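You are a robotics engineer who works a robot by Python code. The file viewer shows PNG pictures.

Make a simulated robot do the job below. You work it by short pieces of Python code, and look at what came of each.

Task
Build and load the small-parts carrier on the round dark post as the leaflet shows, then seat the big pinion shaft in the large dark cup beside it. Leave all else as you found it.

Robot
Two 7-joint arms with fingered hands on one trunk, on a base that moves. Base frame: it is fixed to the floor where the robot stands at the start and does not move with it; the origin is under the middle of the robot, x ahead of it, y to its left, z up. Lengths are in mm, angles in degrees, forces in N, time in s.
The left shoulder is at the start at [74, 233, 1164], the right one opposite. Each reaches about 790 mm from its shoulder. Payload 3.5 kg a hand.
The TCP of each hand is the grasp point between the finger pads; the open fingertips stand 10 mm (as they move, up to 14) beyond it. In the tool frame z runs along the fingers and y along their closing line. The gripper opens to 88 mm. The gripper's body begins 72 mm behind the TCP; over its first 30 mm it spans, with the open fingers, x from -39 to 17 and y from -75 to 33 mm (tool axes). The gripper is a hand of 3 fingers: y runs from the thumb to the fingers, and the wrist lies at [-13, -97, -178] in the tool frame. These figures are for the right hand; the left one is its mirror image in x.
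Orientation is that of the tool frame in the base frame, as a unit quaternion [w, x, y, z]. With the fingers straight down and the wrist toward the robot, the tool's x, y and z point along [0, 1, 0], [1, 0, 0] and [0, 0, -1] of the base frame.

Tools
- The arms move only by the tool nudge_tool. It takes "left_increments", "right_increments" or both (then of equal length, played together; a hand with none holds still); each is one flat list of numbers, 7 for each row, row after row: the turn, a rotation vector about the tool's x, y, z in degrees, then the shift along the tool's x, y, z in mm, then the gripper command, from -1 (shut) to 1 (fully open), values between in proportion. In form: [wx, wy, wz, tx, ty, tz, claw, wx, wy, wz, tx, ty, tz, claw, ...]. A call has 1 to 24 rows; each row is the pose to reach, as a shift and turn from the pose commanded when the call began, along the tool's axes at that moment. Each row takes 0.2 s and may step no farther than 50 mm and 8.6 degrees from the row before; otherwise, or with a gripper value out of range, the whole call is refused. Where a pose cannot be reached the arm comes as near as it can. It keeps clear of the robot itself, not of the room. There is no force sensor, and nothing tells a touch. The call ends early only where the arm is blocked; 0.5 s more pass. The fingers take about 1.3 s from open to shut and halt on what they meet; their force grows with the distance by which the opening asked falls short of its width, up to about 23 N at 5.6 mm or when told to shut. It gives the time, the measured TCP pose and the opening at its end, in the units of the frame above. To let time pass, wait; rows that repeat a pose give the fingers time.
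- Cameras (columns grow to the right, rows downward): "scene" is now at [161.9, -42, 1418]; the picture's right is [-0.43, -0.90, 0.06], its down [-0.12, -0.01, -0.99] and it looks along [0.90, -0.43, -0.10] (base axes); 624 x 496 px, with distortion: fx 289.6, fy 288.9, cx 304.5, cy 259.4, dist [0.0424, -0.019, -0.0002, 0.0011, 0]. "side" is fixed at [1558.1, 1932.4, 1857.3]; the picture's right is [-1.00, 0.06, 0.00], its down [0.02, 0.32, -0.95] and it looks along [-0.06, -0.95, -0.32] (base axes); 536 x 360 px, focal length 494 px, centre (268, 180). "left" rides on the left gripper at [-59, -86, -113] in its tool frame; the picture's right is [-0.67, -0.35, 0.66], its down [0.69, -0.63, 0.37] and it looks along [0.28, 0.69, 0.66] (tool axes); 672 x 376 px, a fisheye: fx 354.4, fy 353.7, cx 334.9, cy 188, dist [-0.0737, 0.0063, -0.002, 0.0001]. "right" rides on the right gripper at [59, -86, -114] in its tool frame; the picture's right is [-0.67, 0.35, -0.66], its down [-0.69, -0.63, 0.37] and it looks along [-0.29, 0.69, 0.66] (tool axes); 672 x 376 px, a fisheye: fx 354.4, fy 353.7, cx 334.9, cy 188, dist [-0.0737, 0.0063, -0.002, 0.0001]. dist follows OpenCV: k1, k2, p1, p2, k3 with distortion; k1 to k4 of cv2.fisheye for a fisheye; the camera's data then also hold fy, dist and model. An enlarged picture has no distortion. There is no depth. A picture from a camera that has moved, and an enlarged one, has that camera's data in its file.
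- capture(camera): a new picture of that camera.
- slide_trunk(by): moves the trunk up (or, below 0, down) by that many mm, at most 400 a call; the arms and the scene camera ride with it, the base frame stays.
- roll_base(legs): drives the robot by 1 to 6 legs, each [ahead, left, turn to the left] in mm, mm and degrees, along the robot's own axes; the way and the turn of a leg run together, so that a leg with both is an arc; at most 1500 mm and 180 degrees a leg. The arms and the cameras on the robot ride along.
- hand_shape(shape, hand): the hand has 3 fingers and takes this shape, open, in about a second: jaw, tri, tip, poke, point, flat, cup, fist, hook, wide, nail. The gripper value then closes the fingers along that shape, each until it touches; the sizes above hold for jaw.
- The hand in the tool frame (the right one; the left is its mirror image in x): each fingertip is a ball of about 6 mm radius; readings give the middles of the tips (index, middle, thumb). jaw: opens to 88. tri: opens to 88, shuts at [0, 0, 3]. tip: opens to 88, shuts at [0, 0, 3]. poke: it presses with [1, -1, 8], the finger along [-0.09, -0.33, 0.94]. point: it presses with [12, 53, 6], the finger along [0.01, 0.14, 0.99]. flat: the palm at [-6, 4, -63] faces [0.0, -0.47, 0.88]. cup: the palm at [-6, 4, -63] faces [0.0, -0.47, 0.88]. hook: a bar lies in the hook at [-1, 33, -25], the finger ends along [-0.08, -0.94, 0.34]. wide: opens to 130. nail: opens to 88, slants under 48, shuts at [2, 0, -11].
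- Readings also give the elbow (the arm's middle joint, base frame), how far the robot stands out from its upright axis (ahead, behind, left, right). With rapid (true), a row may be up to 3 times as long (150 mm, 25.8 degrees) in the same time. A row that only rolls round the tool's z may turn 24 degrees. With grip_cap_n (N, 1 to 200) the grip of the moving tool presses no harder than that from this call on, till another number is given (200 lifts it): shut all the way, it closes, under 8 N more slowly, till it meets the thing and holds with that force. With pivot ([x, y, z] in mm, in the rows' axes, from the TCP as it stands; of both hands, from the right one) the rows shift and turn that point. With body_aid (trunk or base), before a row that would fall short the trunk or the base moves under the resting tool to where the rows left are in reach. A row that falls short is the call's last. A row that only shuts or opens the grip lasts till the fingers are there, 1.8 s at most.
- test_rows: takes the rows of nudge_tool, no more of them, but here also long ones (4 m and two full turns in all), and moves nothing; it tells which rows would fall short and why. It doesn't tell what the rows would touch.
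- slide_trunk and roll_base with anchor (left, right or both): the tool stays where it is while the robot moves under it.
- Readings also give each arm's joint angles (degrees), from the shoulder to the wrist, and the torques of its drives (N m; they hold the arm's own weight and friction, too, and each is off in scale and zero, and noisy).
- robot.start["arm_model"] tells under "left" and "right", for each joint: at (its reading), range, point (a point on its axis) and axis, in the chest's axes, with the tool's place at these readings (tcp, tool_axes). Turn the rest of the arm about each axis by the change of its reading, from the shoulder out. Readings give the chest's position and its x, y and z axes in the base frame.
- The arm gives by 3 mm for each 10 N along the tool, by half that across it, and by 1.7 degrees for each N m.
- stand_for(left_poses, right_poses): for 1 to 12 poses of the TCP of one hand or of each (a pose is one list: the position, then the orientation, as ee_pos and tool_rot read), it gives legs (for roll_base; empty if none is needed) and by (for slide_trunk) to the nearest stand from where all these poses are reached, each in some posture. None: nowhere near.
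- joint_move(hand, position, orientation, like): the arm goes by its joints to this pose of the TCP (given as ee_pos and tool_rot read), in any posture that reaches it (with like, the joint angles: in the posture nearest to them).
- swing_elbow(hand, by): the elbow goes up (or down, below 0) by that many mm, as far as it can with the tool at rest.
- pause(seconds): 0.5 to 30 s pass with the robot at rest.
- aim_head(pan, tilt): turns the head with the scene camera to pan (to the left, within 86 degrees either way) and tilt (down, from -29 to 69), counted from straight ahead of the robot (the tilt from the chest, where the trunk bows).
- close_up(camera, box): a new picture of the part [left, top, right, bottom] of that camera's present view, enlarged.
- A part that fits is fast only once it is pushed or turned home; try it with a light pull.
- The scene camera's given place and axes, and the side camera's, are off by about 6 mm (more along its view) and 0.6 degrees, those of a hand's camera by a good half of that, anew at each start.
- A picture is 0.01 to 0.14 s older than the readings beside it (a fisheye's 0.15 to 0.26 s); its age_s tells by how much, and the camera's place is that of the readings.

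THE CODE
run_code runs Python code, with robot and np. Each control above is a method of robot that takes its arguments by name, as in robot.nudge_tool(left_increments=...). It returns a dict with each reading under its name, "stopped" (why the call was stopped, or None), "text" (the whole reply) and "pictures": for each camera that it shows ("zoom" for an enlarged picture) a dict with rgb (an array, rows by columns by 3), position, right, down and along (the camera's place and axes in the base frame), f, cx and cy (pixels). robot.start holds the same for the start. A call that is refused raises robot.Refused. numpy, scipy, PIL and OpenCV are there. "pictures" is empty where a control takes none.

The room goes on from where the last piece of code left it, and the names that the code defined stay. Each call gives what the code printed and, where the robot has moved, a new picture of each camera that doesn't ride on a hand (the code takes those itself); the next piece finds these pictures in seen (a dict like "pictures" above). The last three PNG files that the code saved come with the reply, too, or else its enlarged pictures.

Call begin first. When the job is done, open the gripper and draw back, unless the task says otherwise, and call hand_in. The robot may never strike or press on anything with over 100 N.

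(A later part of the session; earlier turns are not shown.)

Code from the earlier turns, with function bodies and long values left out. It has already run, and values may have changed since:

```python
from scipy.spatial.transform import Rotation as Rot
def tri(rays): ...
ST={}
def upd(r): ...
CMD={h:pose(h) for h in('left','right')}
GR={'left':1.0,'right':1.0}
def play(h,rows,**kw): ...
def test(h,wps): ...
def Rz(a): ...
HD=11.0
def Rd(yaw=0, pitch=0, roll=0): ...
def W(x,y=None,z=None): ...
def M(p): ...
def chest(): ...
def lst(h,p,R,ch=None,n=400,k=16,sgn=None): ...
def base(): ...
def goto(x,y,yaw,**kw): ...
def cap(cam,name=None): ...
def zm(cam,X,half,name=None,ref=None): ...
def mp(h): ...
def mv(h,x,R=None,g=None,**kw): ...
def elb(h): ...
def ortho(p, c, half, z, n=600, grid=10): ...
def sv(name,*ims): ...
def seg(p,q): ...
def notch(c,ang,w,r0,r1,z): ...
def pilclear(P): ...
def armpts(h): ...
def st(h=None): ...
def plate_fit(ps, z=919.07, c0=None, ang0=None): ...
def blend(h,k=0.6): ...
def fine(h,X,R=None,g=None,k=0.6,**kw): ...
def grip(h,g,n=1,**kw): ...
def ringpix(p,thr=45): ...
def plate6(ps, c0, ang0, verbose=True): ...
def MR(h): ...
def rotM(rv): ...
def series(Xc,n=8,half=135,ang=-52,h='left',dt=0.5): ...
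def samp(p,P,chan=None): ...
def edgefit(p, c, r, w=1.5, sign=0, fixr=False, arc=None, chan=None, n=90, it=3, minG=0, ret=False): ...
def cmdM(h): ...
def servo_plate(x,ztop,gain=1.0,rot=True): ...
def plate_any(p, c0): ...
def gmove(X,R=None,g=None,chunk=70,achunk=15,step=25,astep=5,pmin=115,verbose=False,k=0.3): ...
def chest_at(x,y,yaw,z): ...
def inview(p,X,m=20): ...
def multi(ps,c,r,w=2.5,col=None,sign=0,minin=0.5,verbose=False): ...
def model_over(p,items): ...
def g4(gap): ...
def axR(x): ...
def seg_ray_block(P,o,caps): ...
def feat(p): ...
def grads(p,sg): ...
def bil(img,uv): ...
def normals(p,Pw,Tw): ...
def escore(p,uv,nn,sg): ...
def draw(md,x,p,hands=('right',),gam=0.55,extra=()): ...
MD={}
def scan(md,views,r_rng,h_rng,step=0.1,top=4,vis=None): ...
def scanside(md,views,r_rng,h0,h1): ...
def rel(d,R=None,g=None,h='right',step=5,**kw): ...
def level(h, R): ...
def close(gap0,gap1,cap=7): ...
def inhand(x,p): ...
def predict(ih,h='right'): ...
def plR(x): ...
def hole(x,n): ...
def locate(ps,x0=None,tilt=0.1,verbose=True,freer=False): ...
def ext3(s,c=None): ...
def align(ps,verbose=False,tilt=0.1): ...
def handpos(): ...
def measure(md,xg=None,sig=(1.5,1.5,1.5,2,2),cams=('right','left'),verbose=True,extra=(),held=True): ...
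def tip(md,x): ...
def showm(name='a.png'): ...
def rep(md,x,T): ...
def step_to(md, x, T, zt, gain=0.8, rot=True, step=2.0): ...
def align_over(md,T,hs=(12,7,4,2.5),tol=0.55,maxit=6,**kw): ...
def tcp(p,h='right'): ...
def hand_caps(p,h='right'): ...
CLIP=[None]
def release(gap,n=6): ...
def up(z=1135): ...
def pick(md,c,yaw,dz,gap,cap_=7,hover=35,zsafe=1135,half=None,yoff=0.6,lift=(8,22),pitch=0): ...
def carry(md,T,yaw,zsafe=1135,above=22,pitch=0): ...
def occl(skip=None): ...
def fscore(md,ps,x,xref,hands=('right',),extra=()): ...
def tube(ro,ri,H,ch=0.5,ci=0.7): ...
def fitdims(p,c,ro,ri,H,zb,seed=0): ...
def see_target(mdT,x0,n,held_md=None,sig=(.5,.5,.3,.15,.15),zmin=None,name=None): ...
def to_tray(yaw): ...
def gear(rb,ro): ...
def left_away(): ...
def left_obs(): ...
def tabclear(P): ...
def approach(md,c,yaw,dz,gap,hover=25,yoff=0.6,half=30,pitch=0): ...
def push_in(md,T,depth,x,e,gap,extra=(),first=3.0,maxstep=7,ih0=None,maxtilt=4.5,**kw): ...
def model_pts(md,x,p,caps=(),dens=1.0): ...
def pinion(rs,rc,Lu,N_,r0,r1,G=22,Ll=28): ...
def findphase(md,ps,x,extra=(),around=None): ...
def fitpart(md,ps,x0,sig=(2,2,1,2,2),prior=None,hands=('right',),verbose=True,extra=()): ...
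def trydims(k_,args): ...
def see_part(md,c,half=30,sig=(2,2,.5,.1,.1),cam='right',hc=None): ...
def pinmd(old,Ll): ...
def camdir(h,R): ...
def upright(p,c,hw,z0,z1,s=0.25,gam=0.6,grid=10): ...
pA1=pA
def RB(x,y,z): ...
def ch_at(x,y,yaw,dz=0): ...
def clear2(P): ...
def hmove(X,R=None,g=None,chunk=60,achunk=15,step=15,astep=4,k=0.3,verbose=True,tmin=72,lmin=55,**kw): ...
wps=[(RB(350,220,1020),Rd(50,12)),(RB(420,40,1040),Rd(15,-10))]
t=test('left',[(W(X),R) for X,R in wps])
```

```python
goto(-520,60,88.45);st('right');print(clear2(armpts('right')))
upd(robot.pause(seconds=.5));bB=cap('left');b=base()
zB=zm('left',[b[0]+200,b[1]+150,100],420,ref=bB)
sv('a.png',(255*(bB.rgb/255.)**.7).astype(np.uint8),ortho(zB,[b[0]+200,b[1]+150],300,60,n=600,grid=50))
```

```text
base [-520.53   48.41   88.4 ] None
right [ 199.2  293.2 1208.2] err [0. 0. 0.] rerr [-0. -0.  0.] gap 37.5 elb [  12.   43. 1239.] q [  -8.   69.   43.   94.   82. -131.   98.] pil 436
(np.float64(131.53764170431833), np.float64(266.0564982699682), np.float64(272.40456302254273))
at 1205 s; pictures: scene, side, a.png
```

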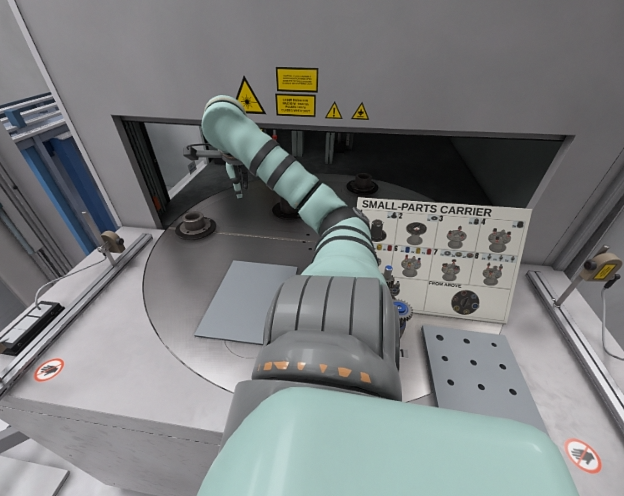

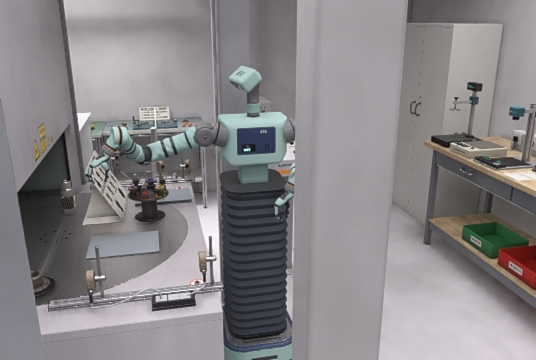

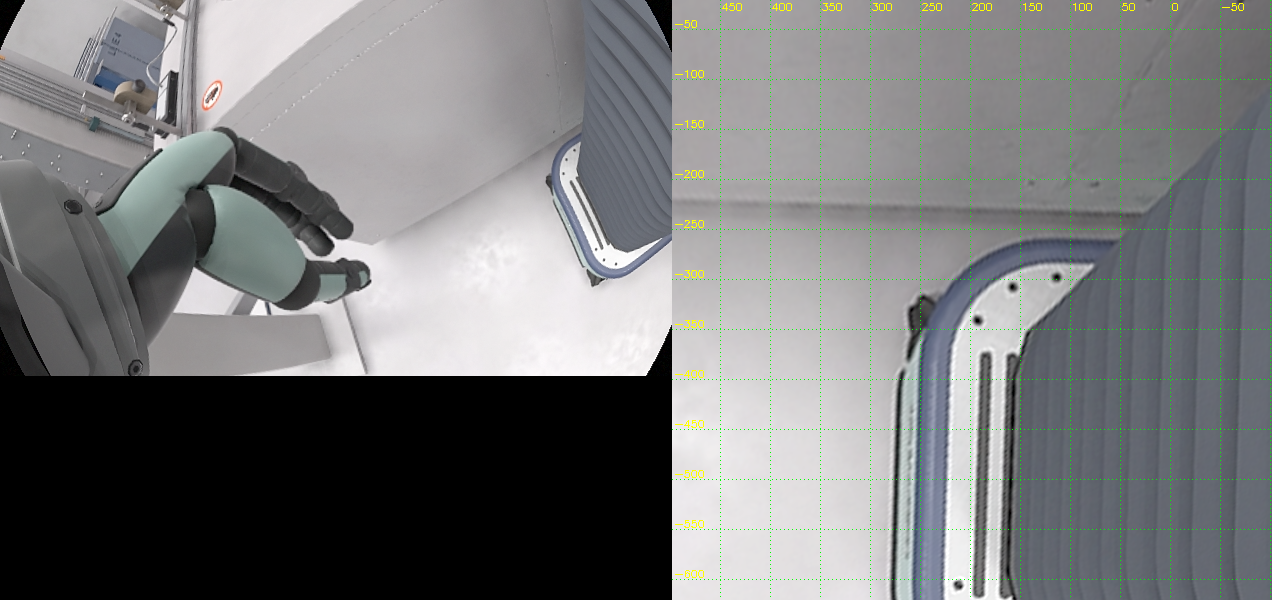

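```python
goto(-479,38,88.45);st('right')
hmove([300,200,1150],Rd(-20),g=1.0)
hmove([360,110,1125],Rd(-35),g=1.0)
upd(robot.pause(seconds=.5));bR=cap('right');pR1=zm('right',[398,-160,985],115,ref=bR)
zs=zm('side',[300,0,1150],330)
sv('a.png',(255*(bR.rgb/255.)**.7).astype(np.uint8),(255*(pR1.rgb/255.)**.7).astype(np.uint8));sv('b.png',zs.rgb)
```

```text
base [-476.3    36.45   88.3 ] None
right [ 246.6  284.9 1205.8] err [0. 0. 0.] rerr [-0.  0.  0.] gap 37.5 elb [  50.   28. 1238.] q [  -8.   69.   43.   94.   81. -131.   98.] pil 445
[ 266.  241. 1183.] elb [  44.   12. 1228.] [ -12.   66.   46.   92.   77. -133.  107.] carrier 122 leaflet 212 lintel 209 chest z 1326 gap 87.6
[ 298.  200. 1152.] elb [  43.    4. 1219.] [ -14.   65.   46.   85.   71. -132.  114.] carrier 112 leaflet 196 lintel 178 chest z 1326 gap 87.6
[ 327.  154. 1139.] elb [  41.   -6. 1223.] [ -16.   65.   50.   78.   66. -127.  111.] carrier 109 leaflet 177 lintel 147 chest z 1326 gap 87.6
[ 358.  110. 1126.] elb [  44.  -10. 1233.] [ -18.   66.   52.   68.   60. -120.  109.] carrier 116 leaflet 155 lintel 117 chest z 1327 gap 87.6
at 1212 s; pictures: scene, side, a.png, b.png
```

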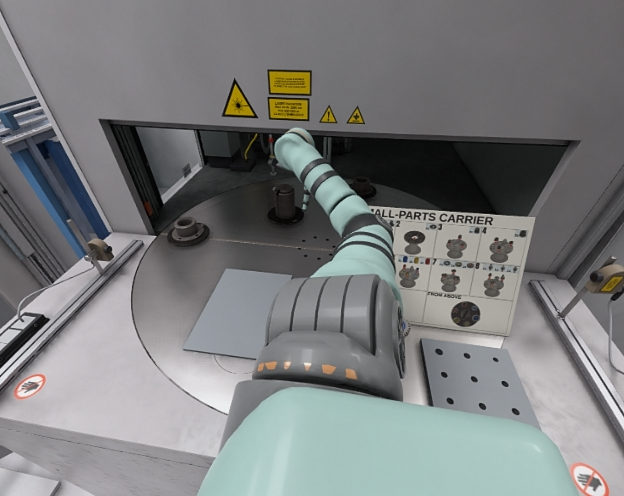

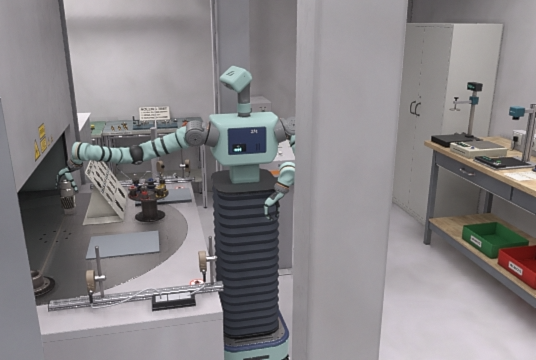

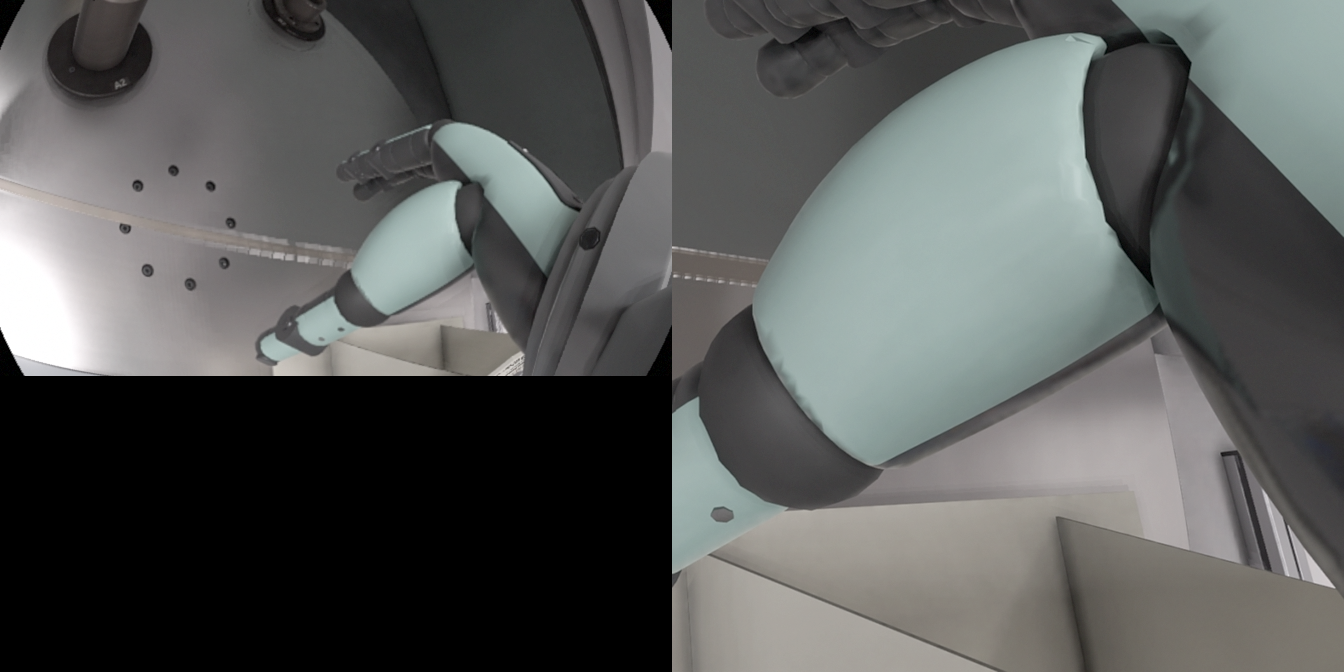

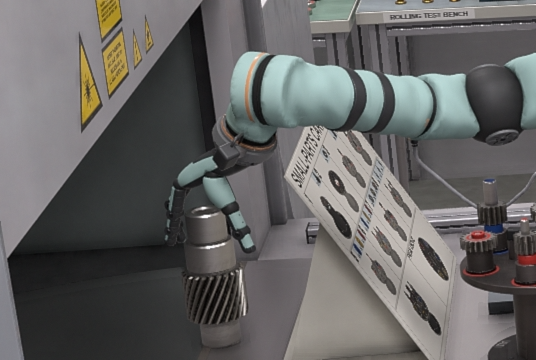

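```python
hmove([385,-20,1125],Rd(-33))
hmove([396,-160,1125],Rd(-30))
upd(robot.pause(seconds=.5));bR=cap('right');pR1=zm('right',[398,-160,1010],85,ref=bR)
zs=zm('side',[350,-160,1120],330)
sv('a.png',(255*(bR.rgb/255.)**.7).astype(np.uint8),(255*(pR1.rgb/255.)**.7).astype(np.uint8));sv('b.png',zs.rgb);st('right')
```

```text
[ 365.   68. 1127.] elb [  39.  -37. 1231.] [ -24.   64.   58.   69.   59. -115.  103.] carrier 110 leaflet 126 lintel 110 chest z 1327 gap 87.6
[ 375.   23. 1126.] elb [  34.  -60. 1240.] [ -31.   63.   62.   66.   59. -108.   95.] carrier 117 leaflet 108 lintel 100 chest z 1327 gap 87.6
[ 385.  -21. 1125.] elb [  32.  -77. 1246.] [ -35.   63.   67.   62.   58. -102.   87.] carrier 124 leaflet 105 lintel 92 chest z 1327 gap 87.6
[ 388.  -66. 1126.] elb [  24.  -96. 1251.] [-39.  61.  71.  59.  58. -96.  79.] carrier 132 leaflet 107 lintel 88 chest z 1327 gap 87.6
[ 393. -113. 1126.] elb [  19. -108. 1255.] [-43.  60.  75.  54.  58. -90.  70.] carrier 144 leaflet 108 lintel 84 chest z 1327 gap 87.6
[ 395. -161. 1127.] elb [  17. -117. 1270.] [-46.  61.  79.  46.  59. -83.  59.] carrier 159 leaflet 112 lintel 78 chest z 1328 gap 87.6
right [ 395.2 -160.7 1126.5] err [-0.8 -0.7  1.5] rerr [-0.1  0.2  0. ] gap 87.6 elb [  17. -117. 1270.] q [-46.  61.  79.  46.  59. -83.  59.] pil 424
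at 1220 s; pictures: scene, side, a.png, b.png
```

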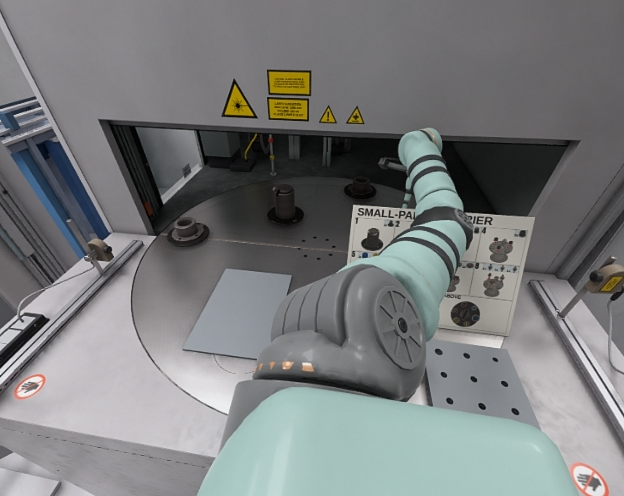

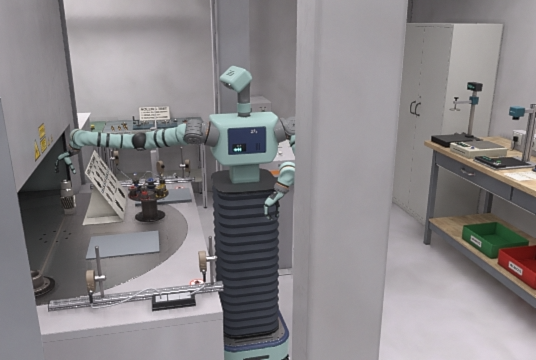

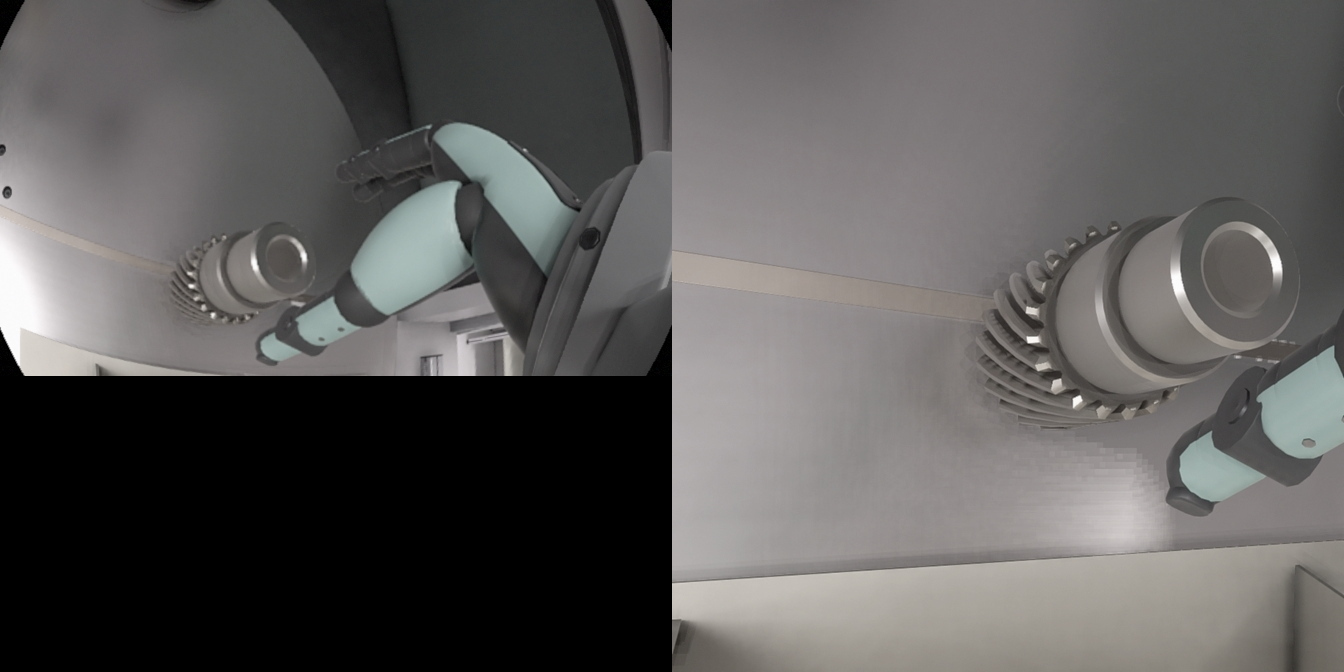

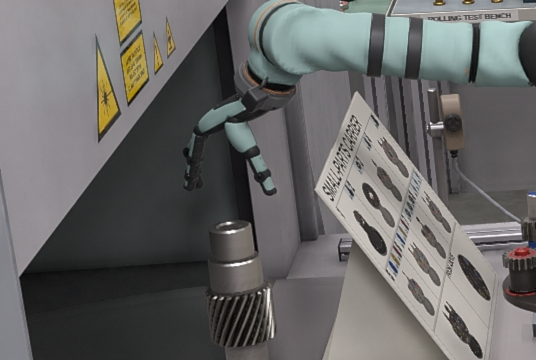

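```python
hmove([396,-205,1125],Rd(-30),verbose=False)
upd(robot.pause(seconds=.5));bR=cap('right');pR2=zm('right',[402,-172,1030],60,ref=bR)
top,res=tri([pR1.ray(1238-672,271),pA1.ray(850-672,244)]);print(top,res)
sv('a.png',ortho(pR1,top,40,top[2],grid=5),ortho(pR2,top,40,top[2],grid=5));sv('b.png',pR2.rgb)
```

```text
[ 404.82 -174.95 1073.2 ] [0.5720907788929619, 0.5720907788930338]
at 1222 s; pictures: scene, side, a.png, b.png
```

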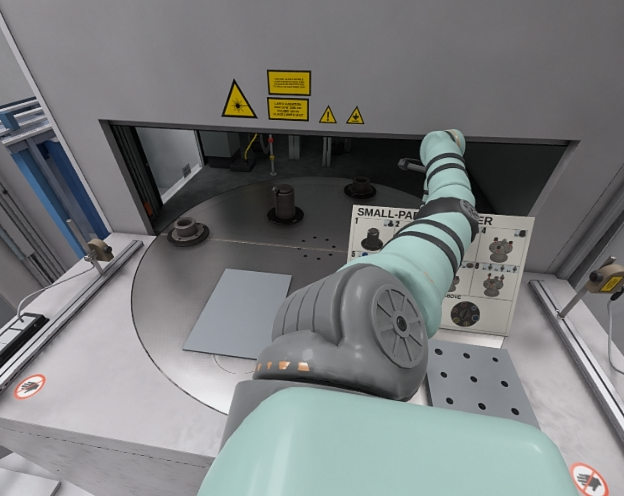

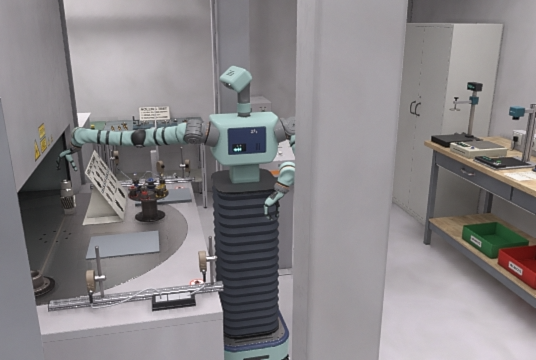

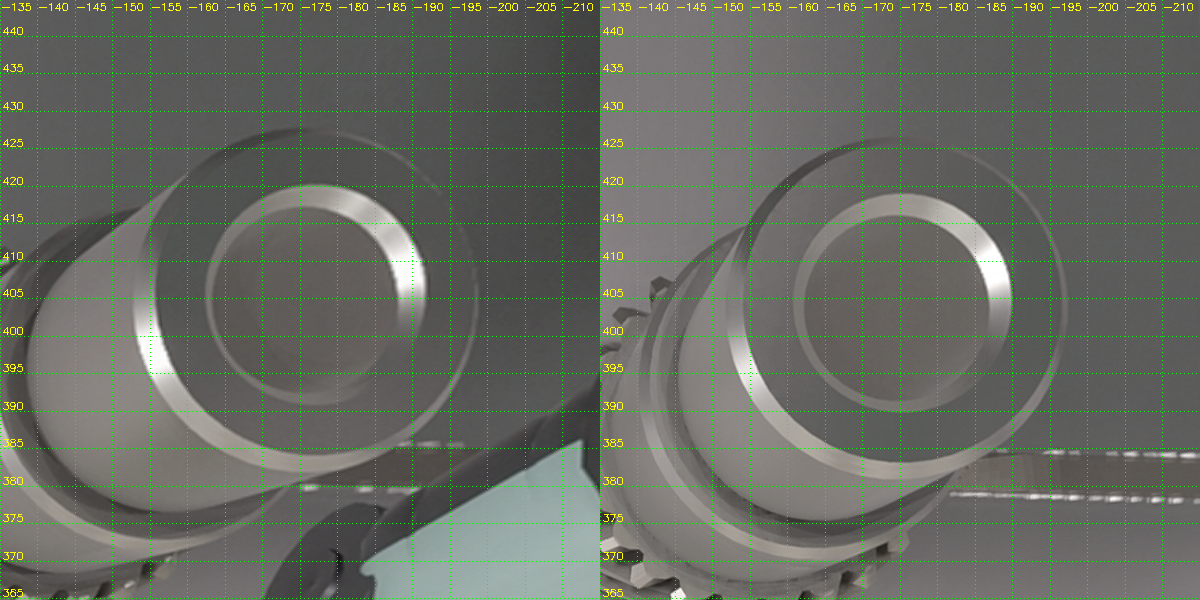

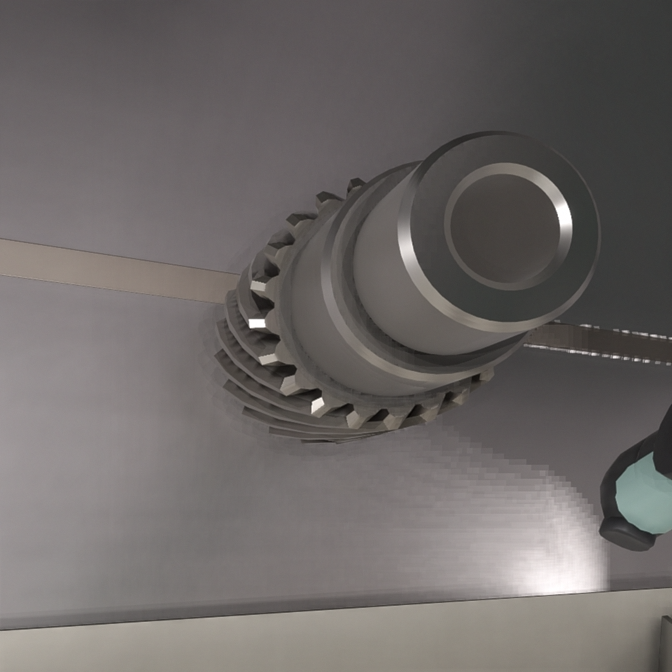

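```python
print(MD['slvB'])
big=dict(circ=[(14.5,0),(21.5,0),(23,-1.5),(26.8,-39),(28.3,-40.5),(28.3,-76),(23,-173.5)],side=[(23,-37,-1.5),(28.3,-76,-40.5),(23,-173.5,-138)],
 solid=[(23,-39,-1.5),(21.5,-1.5,0),(26.8,-40.5,-39.06),(28.3,-76,-40.5),(35.5,-137.5,-77),(23,-173.5,-137.5)],r=23,L=175,H=175,hc=-60,half=90)
CLIP[0]=None
for p in (pR1,pR2):
    xx=fitpart(big,[p],np.array([405,-176,1074,0,0.]),sig=(1.5,1.5,1.5,.3,.3))
    print(xx)
x=fitpart(big,[pR1,pR2],np.array([405,-176,1074,0,0.]),sig=(1.5,1.5,1.5,.3,.3))
xa=fitpart(big,[pA1],np.array([405,-176,1074,0,0.]),sig=(2,2,2,.3,.3),hands=())
sv('a.png',draw(big,xx,pR2),draw(big,xa,pA1,hands=()))
```

```text
{'circ': [(10.7, 0), (11.2, -0.5), (8.899999999999999, 0), (8.2, -0.7), (11.2, -27.5)], 'side': [(11.2, -27.5, -0.5)], 'solid': [(11.2, -27.7, -0.5), (10.7, -28, 0)], 'bore': [(8.2, -29, 0), (8.899999999999999, -0.7, 0)], 'r': 11.2, 'ri': 8.2, 'H': 28, 'L': 28, 'hc': -14.0, 'half': 27, 'phalf': 27}
fit [ 404.7  -175.45 1075.47   -0.46   -0.24] score 376 [(638, 806, 0.151)]
[ 404.7  -175.45 1075.47   -0.46   -0.24]
fit [ 404.15 -174.99 1073.69    0.08    0.1 ] score 402 [(647, 791, 0.112)]
[ 404.15 -174.99 1073.69    0.08    0.1 ]
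fit [ 404.57 -175.27 1075.84   -0.06    0.09] score 600 [(599, 807, 0.126), (327, 791, 0.158)]
fit [ 405.21 -177.15 1074.4    -0.27   -0.22] score 292 [(645, 903, 0.246)]
at 1222 s; pictures: a.png
```

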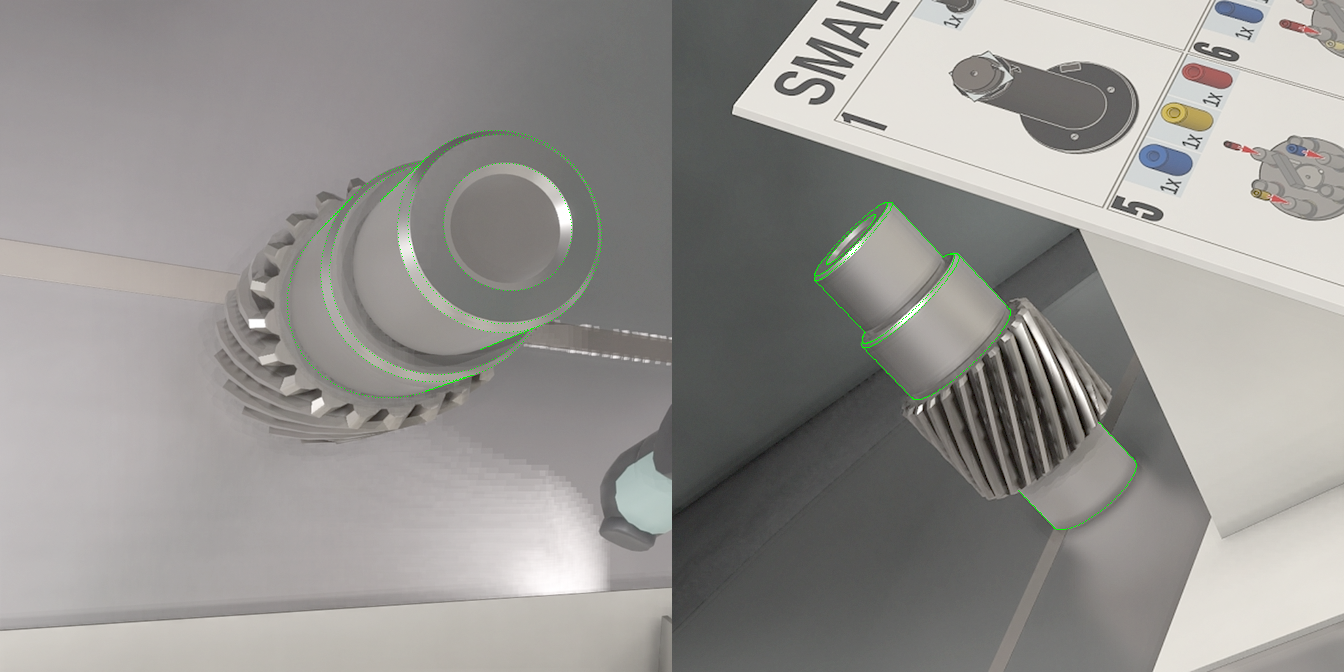

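```python
MD['big']=big;c=np.array([404.5,-175.3,1074.5]);R=Rd(-30);yv=(Rz(-HD)@R)[:,1]
hmove(c+[0,0,25]-yv*0.3,R,g=g4(72),step=10);fine('right',c+[0,0,25]-yv*0.3,R);upd(robot.pause(seconds=.5))
def seebig(x0,sig=(1.5,1.5,1,.3,.3),half=62,verbose=True):
    x0=np.r_[x0,0,0][:5];p=zm('right',x0[:3]+[0,0,-30],half);x=fitpart(big,[p],x0,sig=sig,verbose=verbose);return x,p
x,p=seebig(c);d=x[:3]-yv*0.3+[0,0,-23]-tcp(p)[0];print('to go',d)
hmove(cmdM('right')+[d[0],d[1],d[2]*.55],step=6);hmove(cmdM('right')+[0,0,d[2]*.45],step=5);upd(robot.pause(seconds=.5))
x,p=seebig(x[:3]);d=x[:3]-yv*0.3+[0,0,-23]-tcp(p)[0];print('to go',d,'inhand',inhand(x,p))
zs=zm('side',[350,-160,1100],250);sv('a.png',draw(big,x,p),zs.rgb);st('right');print(ST['right_fingertips'],ST['right_joint torques'])
```

```text
[ 403. -177. 1099.] elb [  25.  -99. 1271.] [-44.  64.  77.  34.  57. -73.  51.] carrier 155 leaflet 95 lintel 85 chest z 1328 gap 72.0
fit [ 403.27 -174.9  1074.57   -0.02   -0.11] score 405 [(560, 781, 0.107)]
to go [  0.57   2.73 -47.8 ]
[ 404. -174. 1073.] elb [  28.  -95. 1262.] [-41.  64.  74.  31.  54. -69.  50.] carrier 141 leaflet 76 lintel 100 chest z 1328 gap 72.0
[ 404. -172. 1051.] elb [  26.  -85. 1256.] [-38.  64.  72.  28.  53. -65.  48.] carrier 131 leaflet 65 lintel 112 chest z 1328 gap 72.0
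fit [ 405.36 -174.84 1073.56   -0.24   -0.72] score 272 [(382, 757, 0.102)]
to go [ 0.33 -1.53 -0.13] inhand (array([ -1.18,   1.32, -22.88]), array([-0.  , -0.01, -1.  ]))
right [ 404.  -172.4 1052.4] err [-0.8  0.1  0.7] rerr [-0.   0.1 -0.1] gap 72.0 elb [  26.  -85. 1256.] q [-38.  64.  72.  28.  53. -65.  48.] pil 432
[[7.4, 42.1, 3.5], [-6.8, 41.7, 3.1], [-0.1, -43.2, 2.0]] [-6.26, 15.45, 3.51, 4.2, -0.15, 0.36, 0.03]
at 1228 s; pictures: scene, side, a.png
```

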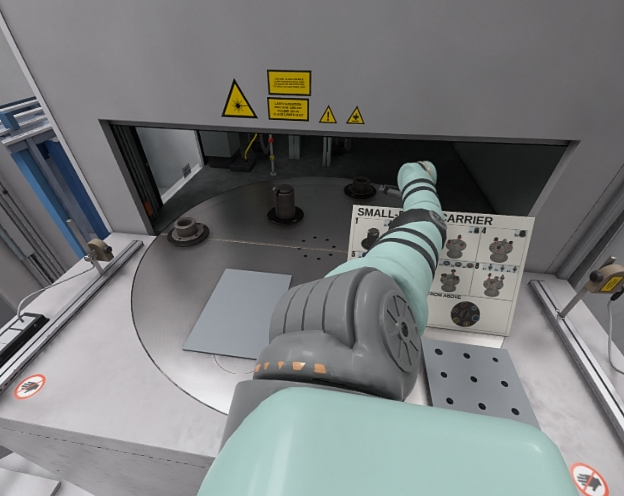

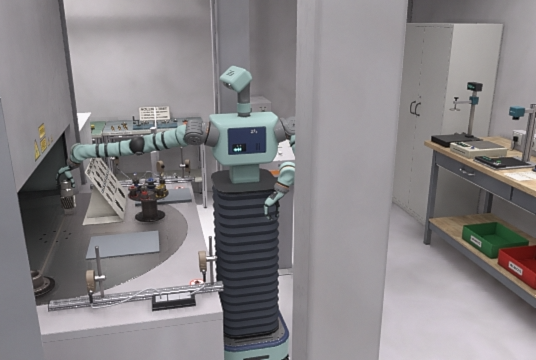

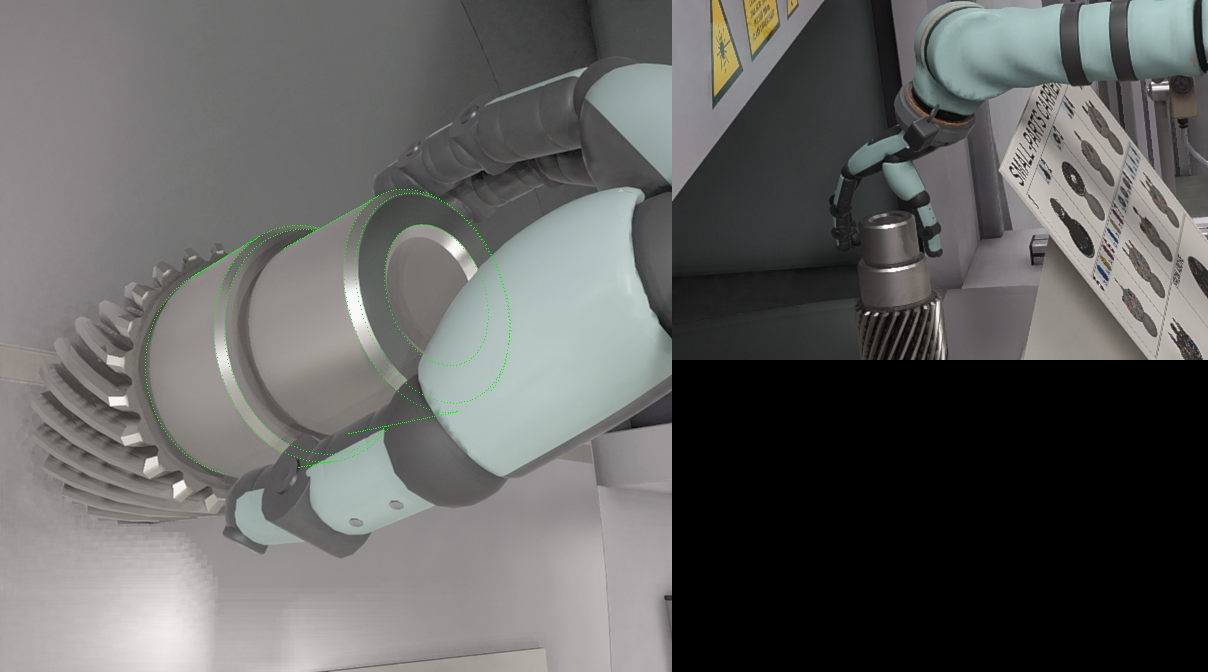

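```python
rel([0.3,-1.0,-0.3]);upd(robot.pause(seconds=.5))
x0,p0=seebig(np.r_[x[:3],0,0],sig=(1,1,1,.1,.1));print('inhand',inhand(x0,p0))
close(72,54,7.8)
x1,p1=seebig(x0,sig=(1,1,.5,.5,.5));print('inhand',inhand(x1,p1))
zs=zm('side',[400,-175,1030],200);sv('a.png',draw(big,x1,p1),zs.rgb);st('right');print(ST['right_fingertips'],ST['right_joint torques'])
```

```text
fit [ 405.29 -174.85 1073.48   -0.13   -0.63] score 269 [(385, 758, 0.101)]
inhand (array([ -0.77,   1.09, -22.8 ]), array([-0.  , -0.01, -1.  ]))
gap 38.6 [[6.7, 25.5, 2.8], [-7.4, 27.4, 4.1], [-0.8, -26.3, 2.9]]
fit [ 404.37 -176.81 1074.11   -0.48   -0.69] score 253 [(327, 582, 0.083)]
inhand (array([ -0.54,   0.53, -23.24]), array([-0.  , -0.02, -1.  ]))
right [ 403.4 -173.4 1051.2] err [-1.7  0.1 -0.2] rerr [-0.   0.1 -0.1] gap 38.6 elb [  31.  -83. 1257.] q [-38.  64.  72.  28.  53. -65.  48.] pil 432
[[6.7, 25.5, 2.8], [-7.4, 27.4, 4.1], [-0.8, -26.3, 2.9]] [-5.82, 15.52, 3.49, 4.17, 0.03, 0.15, 0.02]
at 1233 s; pictures: scene, side, a.png
```

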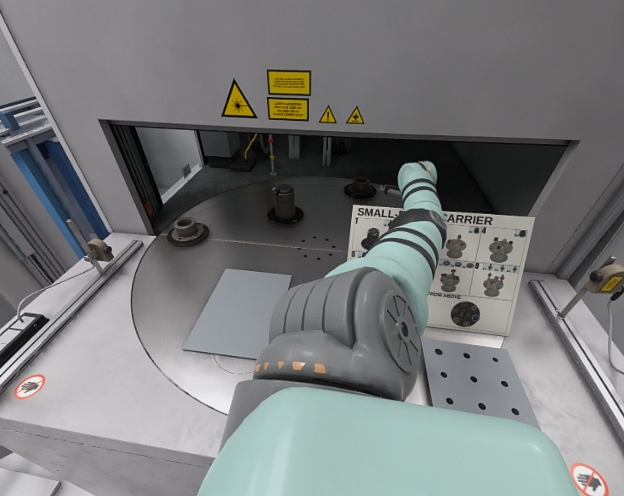

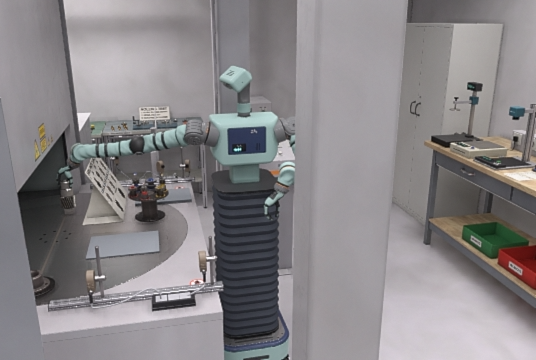

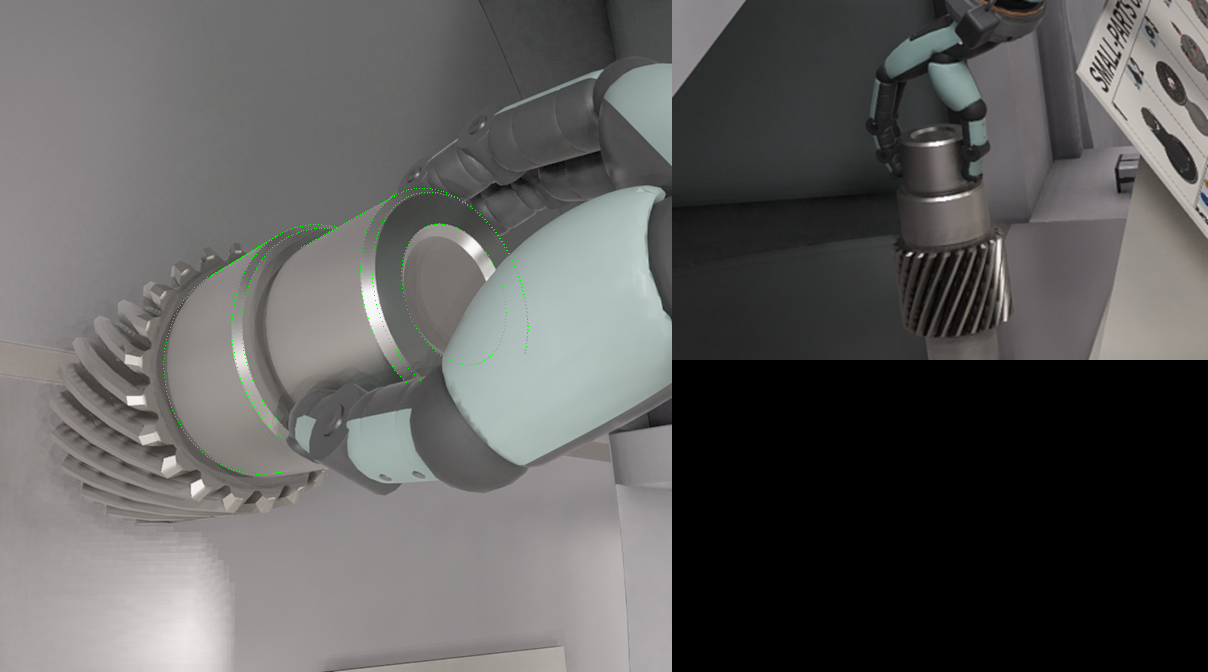

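```python
for cp in (12,17,200):
    grip('right',-1,grip_cap_n=cp);upd(robot.pause(seconds=.7))
    print(cp,ST['right_finger_gap'],ST['right_fingertips'],mp('right')[0])
    if abs(ST['right_fingertips'][2][0])>4: break
x1,p1=seebig(x1,sig=(1,1,.5,.5,.5));print('inhand',inhand(x1,p1))
zs=zm('side',[400,-175,1010],230);sv('a.png',draw(big,x1,p1),zs.rgb);st('right');print(ST['right_fingertips'],ST['right_joint torques'])
```

```text
12 38.2 [[6.7, 25.5, 2.8], [-7.4, 26.2, 3.6], [-0.8, -26.3, 2.9]] [ 403.61 -172.99 1051.1 ]
17 36.9 [[6.8, 26.3, 3.1], [-7.4, 26.2, 3.6], [-0.6, -24.9, 2.2]] [ 403.65 -172.79 1051.  ]
200 35.2 [[8.0, 25.0, 3.9], [-7.4, 26.2, 3.6], [-0.6, -24.9, 2.2]] [ 403.63 -172.89 1051.  ]
fit [ 403.38 -174.89 1073.74   -0.54   -0.72] score 250 [(329, 574, 0.084)]
inhand (array([ -0.85,   0.3 , -23.77]), array([-0.  , -0.02, -1.  ]))
right [ 403.6 -172.9 1051. ] err [-1.5  0.5 -0.4] rerr [-0.   0.1  0. ] gap 35.2 elb [  31.  -81. 1259.] q [-38.  64.  72.  27.  53. -64.  48.] pil 431
[[8.0, 25.0, 3.9], [-7.4, 26.2, 3.6], [-0.6, -24.9, 2.2]] [-4.76, 16.27, 3.62, 5.3, 0.38, 0.8, 0.08]
at 1238 s; pictures: scene, side, a.png
```

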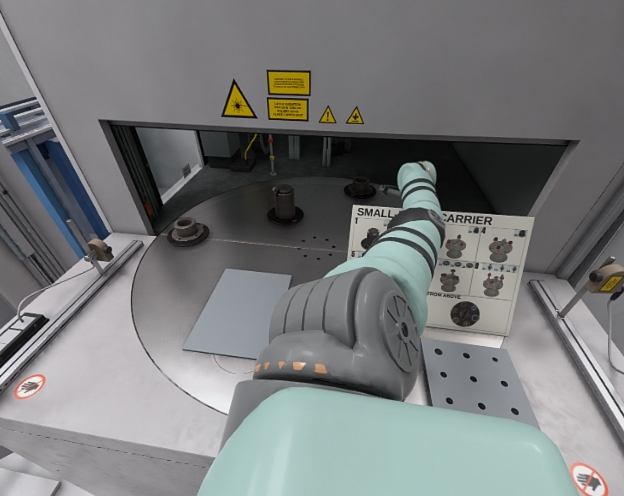

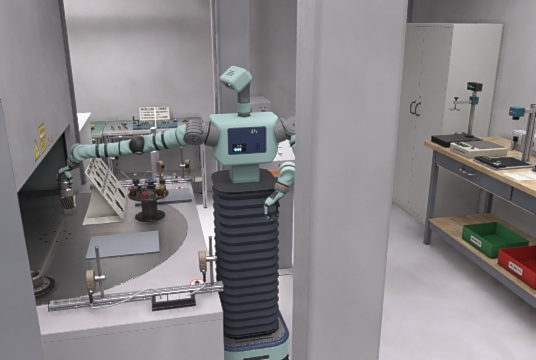

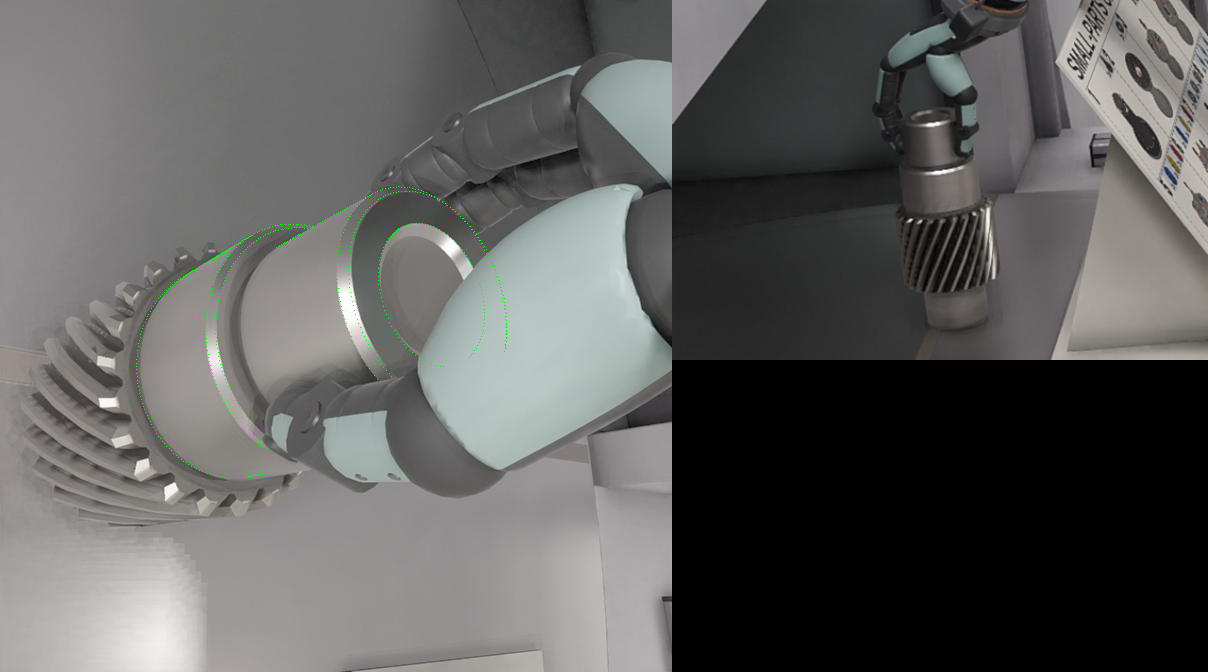

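```python
IH0=inhand(x1,p1);xs=x1.copy();print(np.array(ST['right_joint torques']))
for i in range(4):
    rel([0,0,4],step=1.3);upd(robot.pause(seconds=.7))
    t,R_=mp('right');xg=np.r_[t+R_@IH0[0],xs[3:]];xg[2]-=0.7
    xs,ps_=seebig(xg,sig=(1,1,1.5,1,1),verbose=False);ih=inhand(xs,ps_)
    print(i,'cmd z %.1f'%cmdM('right')[2],'tcp',t.round(1),'shaft',xs.round(1),'ih',ih[0].round(1),fitpart.q,ST['right_finger_gap'],ST['right_fingertips'],ST['right_joint torques'])
    if ih[0][2]-IH0[0][2]>4: break
zs=zm('side',[400,-175,1010],230);sv('a.png',draw(big,xs,ps_),zs.rgb);st('right')
```

```text
[-4.76 16.27  3.62  5.3   0.38  0.8   0.08]
0 cmd z 1055.4 tcp [ 404.1 -173.3 1053.6] shaft [ 403.1 -175.  1074.    -0.5   -0.7] ih [ -0.5  -0.2 -22.9] [(334, 560, 0.083)] 33.7 [[8.0, 25.0, 3.9], [-7.2, 24.9, 3.2], [0.5, -26.2, 3.8]] [-7.44, 20.91, 5.36, 7.59, -0.21, 1.85, 0.27]
1 cmd z 1059.4 tcp [ 407.4 -173.8 1053.4] shaft [ 405.9 -173.6 1073.2   -0.6    0.1] ih [ -0.    0.1 -21.8] [(347, 561, 0.089)] 33.0 [[7.7, 25.8, 3.7], [-7.2, 24.9, 3.2], [1.3, -26.1, 3.1]] [-9.72, 24.31, 6.5, 9.41, -0.63, 2.34, 0.3]
2 cmd z 1063.4 tcp [ 407.4 -174.5 1057.1] shaft [ 407.8 -175.8 1074.5   -0.2    0.4] ih [ -0.1   0.1 -18.1] [(351, 571, 0.085)] 33.1 [[7.7, 25.8, 3.7], [-7.2, 24.9, 3.2], [1.3, -26.1, 3.1]] [-10.1, 25.88, 7.18, 9.65, -0.73, 2.38, 0.29]
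right [ 407.4 -174.5 1057.1] err [ 2.3 -1.1 -6.3] rerr [ 0.1  0.2 -0.1] gap 33.1 elb [  25.  -93. 1256.] q [-40.  63.  73.  30.  54. -67.  49.] pil 432
at 1243 s; pictures: scene, side, a.png
```

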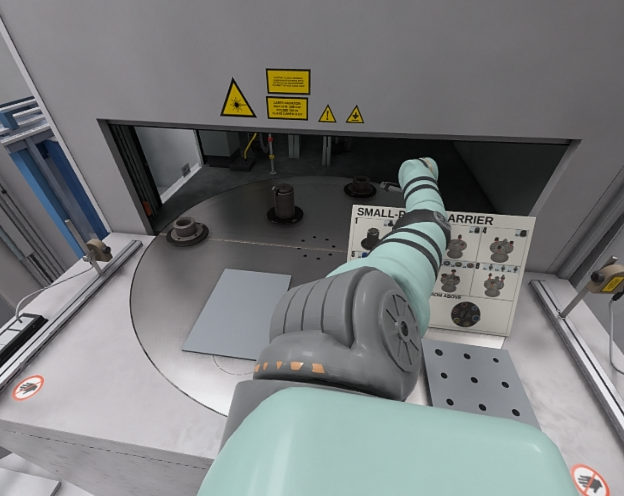

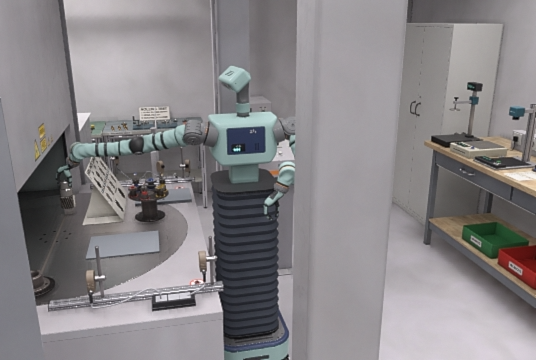

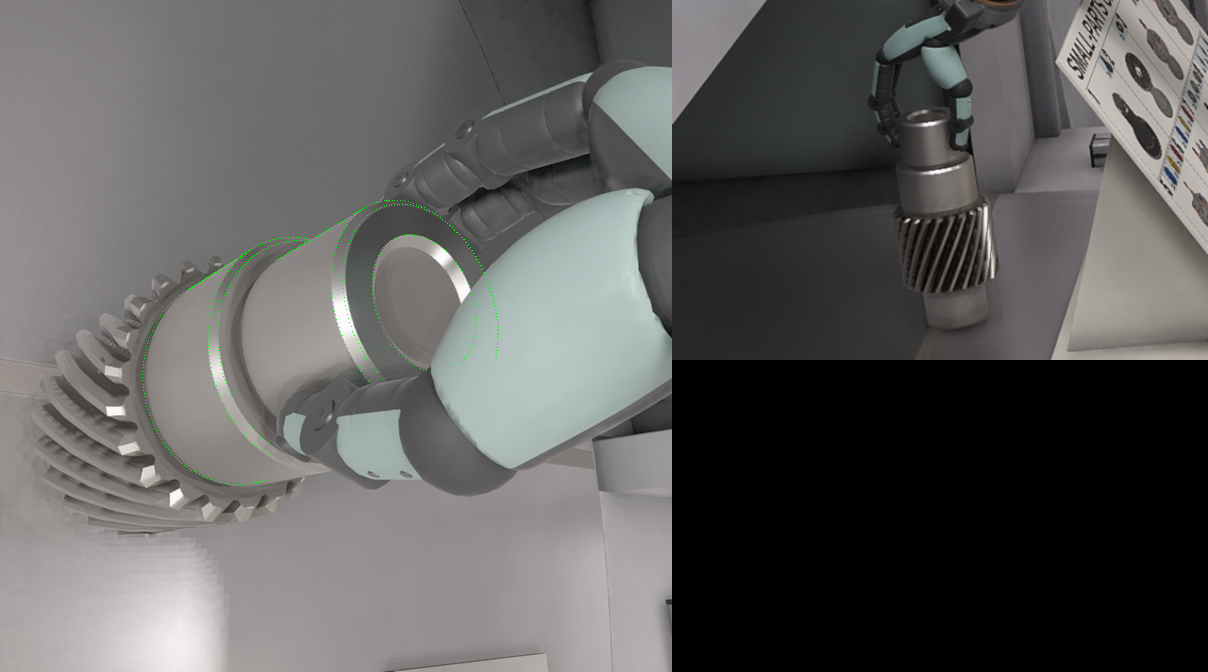

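```python
rel([-1.0,0.3,-5.5],step=1.3);upd(robot.pause(seconds=.7));st('right');print(ST['right_joint torques'])
xs,ps_=seebig(np.r_[xs[:3]-[2,0,0],0,0],sig=(1.5,1.5,1,1,1));print(inhand(xs,ps_))
play('right',[(CMD['right'][0],CMD['right'][1],g4(g)) for g in np.linspace(33,46,10)]);upd(robot.pause(seconds=.7));print(ST['right_finger_gap'])
release(70);st('right')
xs,ps_=seebig(np.r_[404.5,-175.3,1074,0,0],sig=(1.5,1.5,1,.3,.3));print(inhand(xs,ps_))
zs=zm('side',[400,-175,1010],230);sv('a.png',draw(big,xs,ps_),zs.rgb);print(ST['right_joint torques'])
```

```text
right [ 404.6 -173.5 1054.4] err [ 0.5 -0.4 -3.5] rerr [-0.1 -0.2 -0.1] gap 33.1 elb [  27.  -94. 1252.] q [-39.  62.  72.  31.  53. -67.  50.] pil 430
[-6.29, 18.55, 4.79, 6.32, 0.18, 0.82, 0.11]
fit [ 404.17 -174.45 1074.39   -0.28   -0.57] score 268 [(352, 567, 0.1)]
(array([ -0.58,   0.49, -18.8 ]), array([ 0.  , -0.01, -1.  ]))
46.1
right [ 403.9 -173.2 1057.2] err [-0.2 -0.1 -0.7] rerr [ 0.  -0.1 -0.1] gap 70.8 elb [  28.  -91. 1257.] q [-39.  63.  72.  30.  54. -67.  49.] pil 432
fit [ 404.31 -174.04 1074.13   -0.31   -0.71] score 291 [(392, 720, 0.094)]
(array([ -0.74,   1.65, -16.87]), array([ 0.  , -0.01, -1.  ]))
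[-6.43, 14.86, 3.73, 4.0, -0.18, 0.36, 0.04]
at 1251 s; pictures: scene, side, a.png
```

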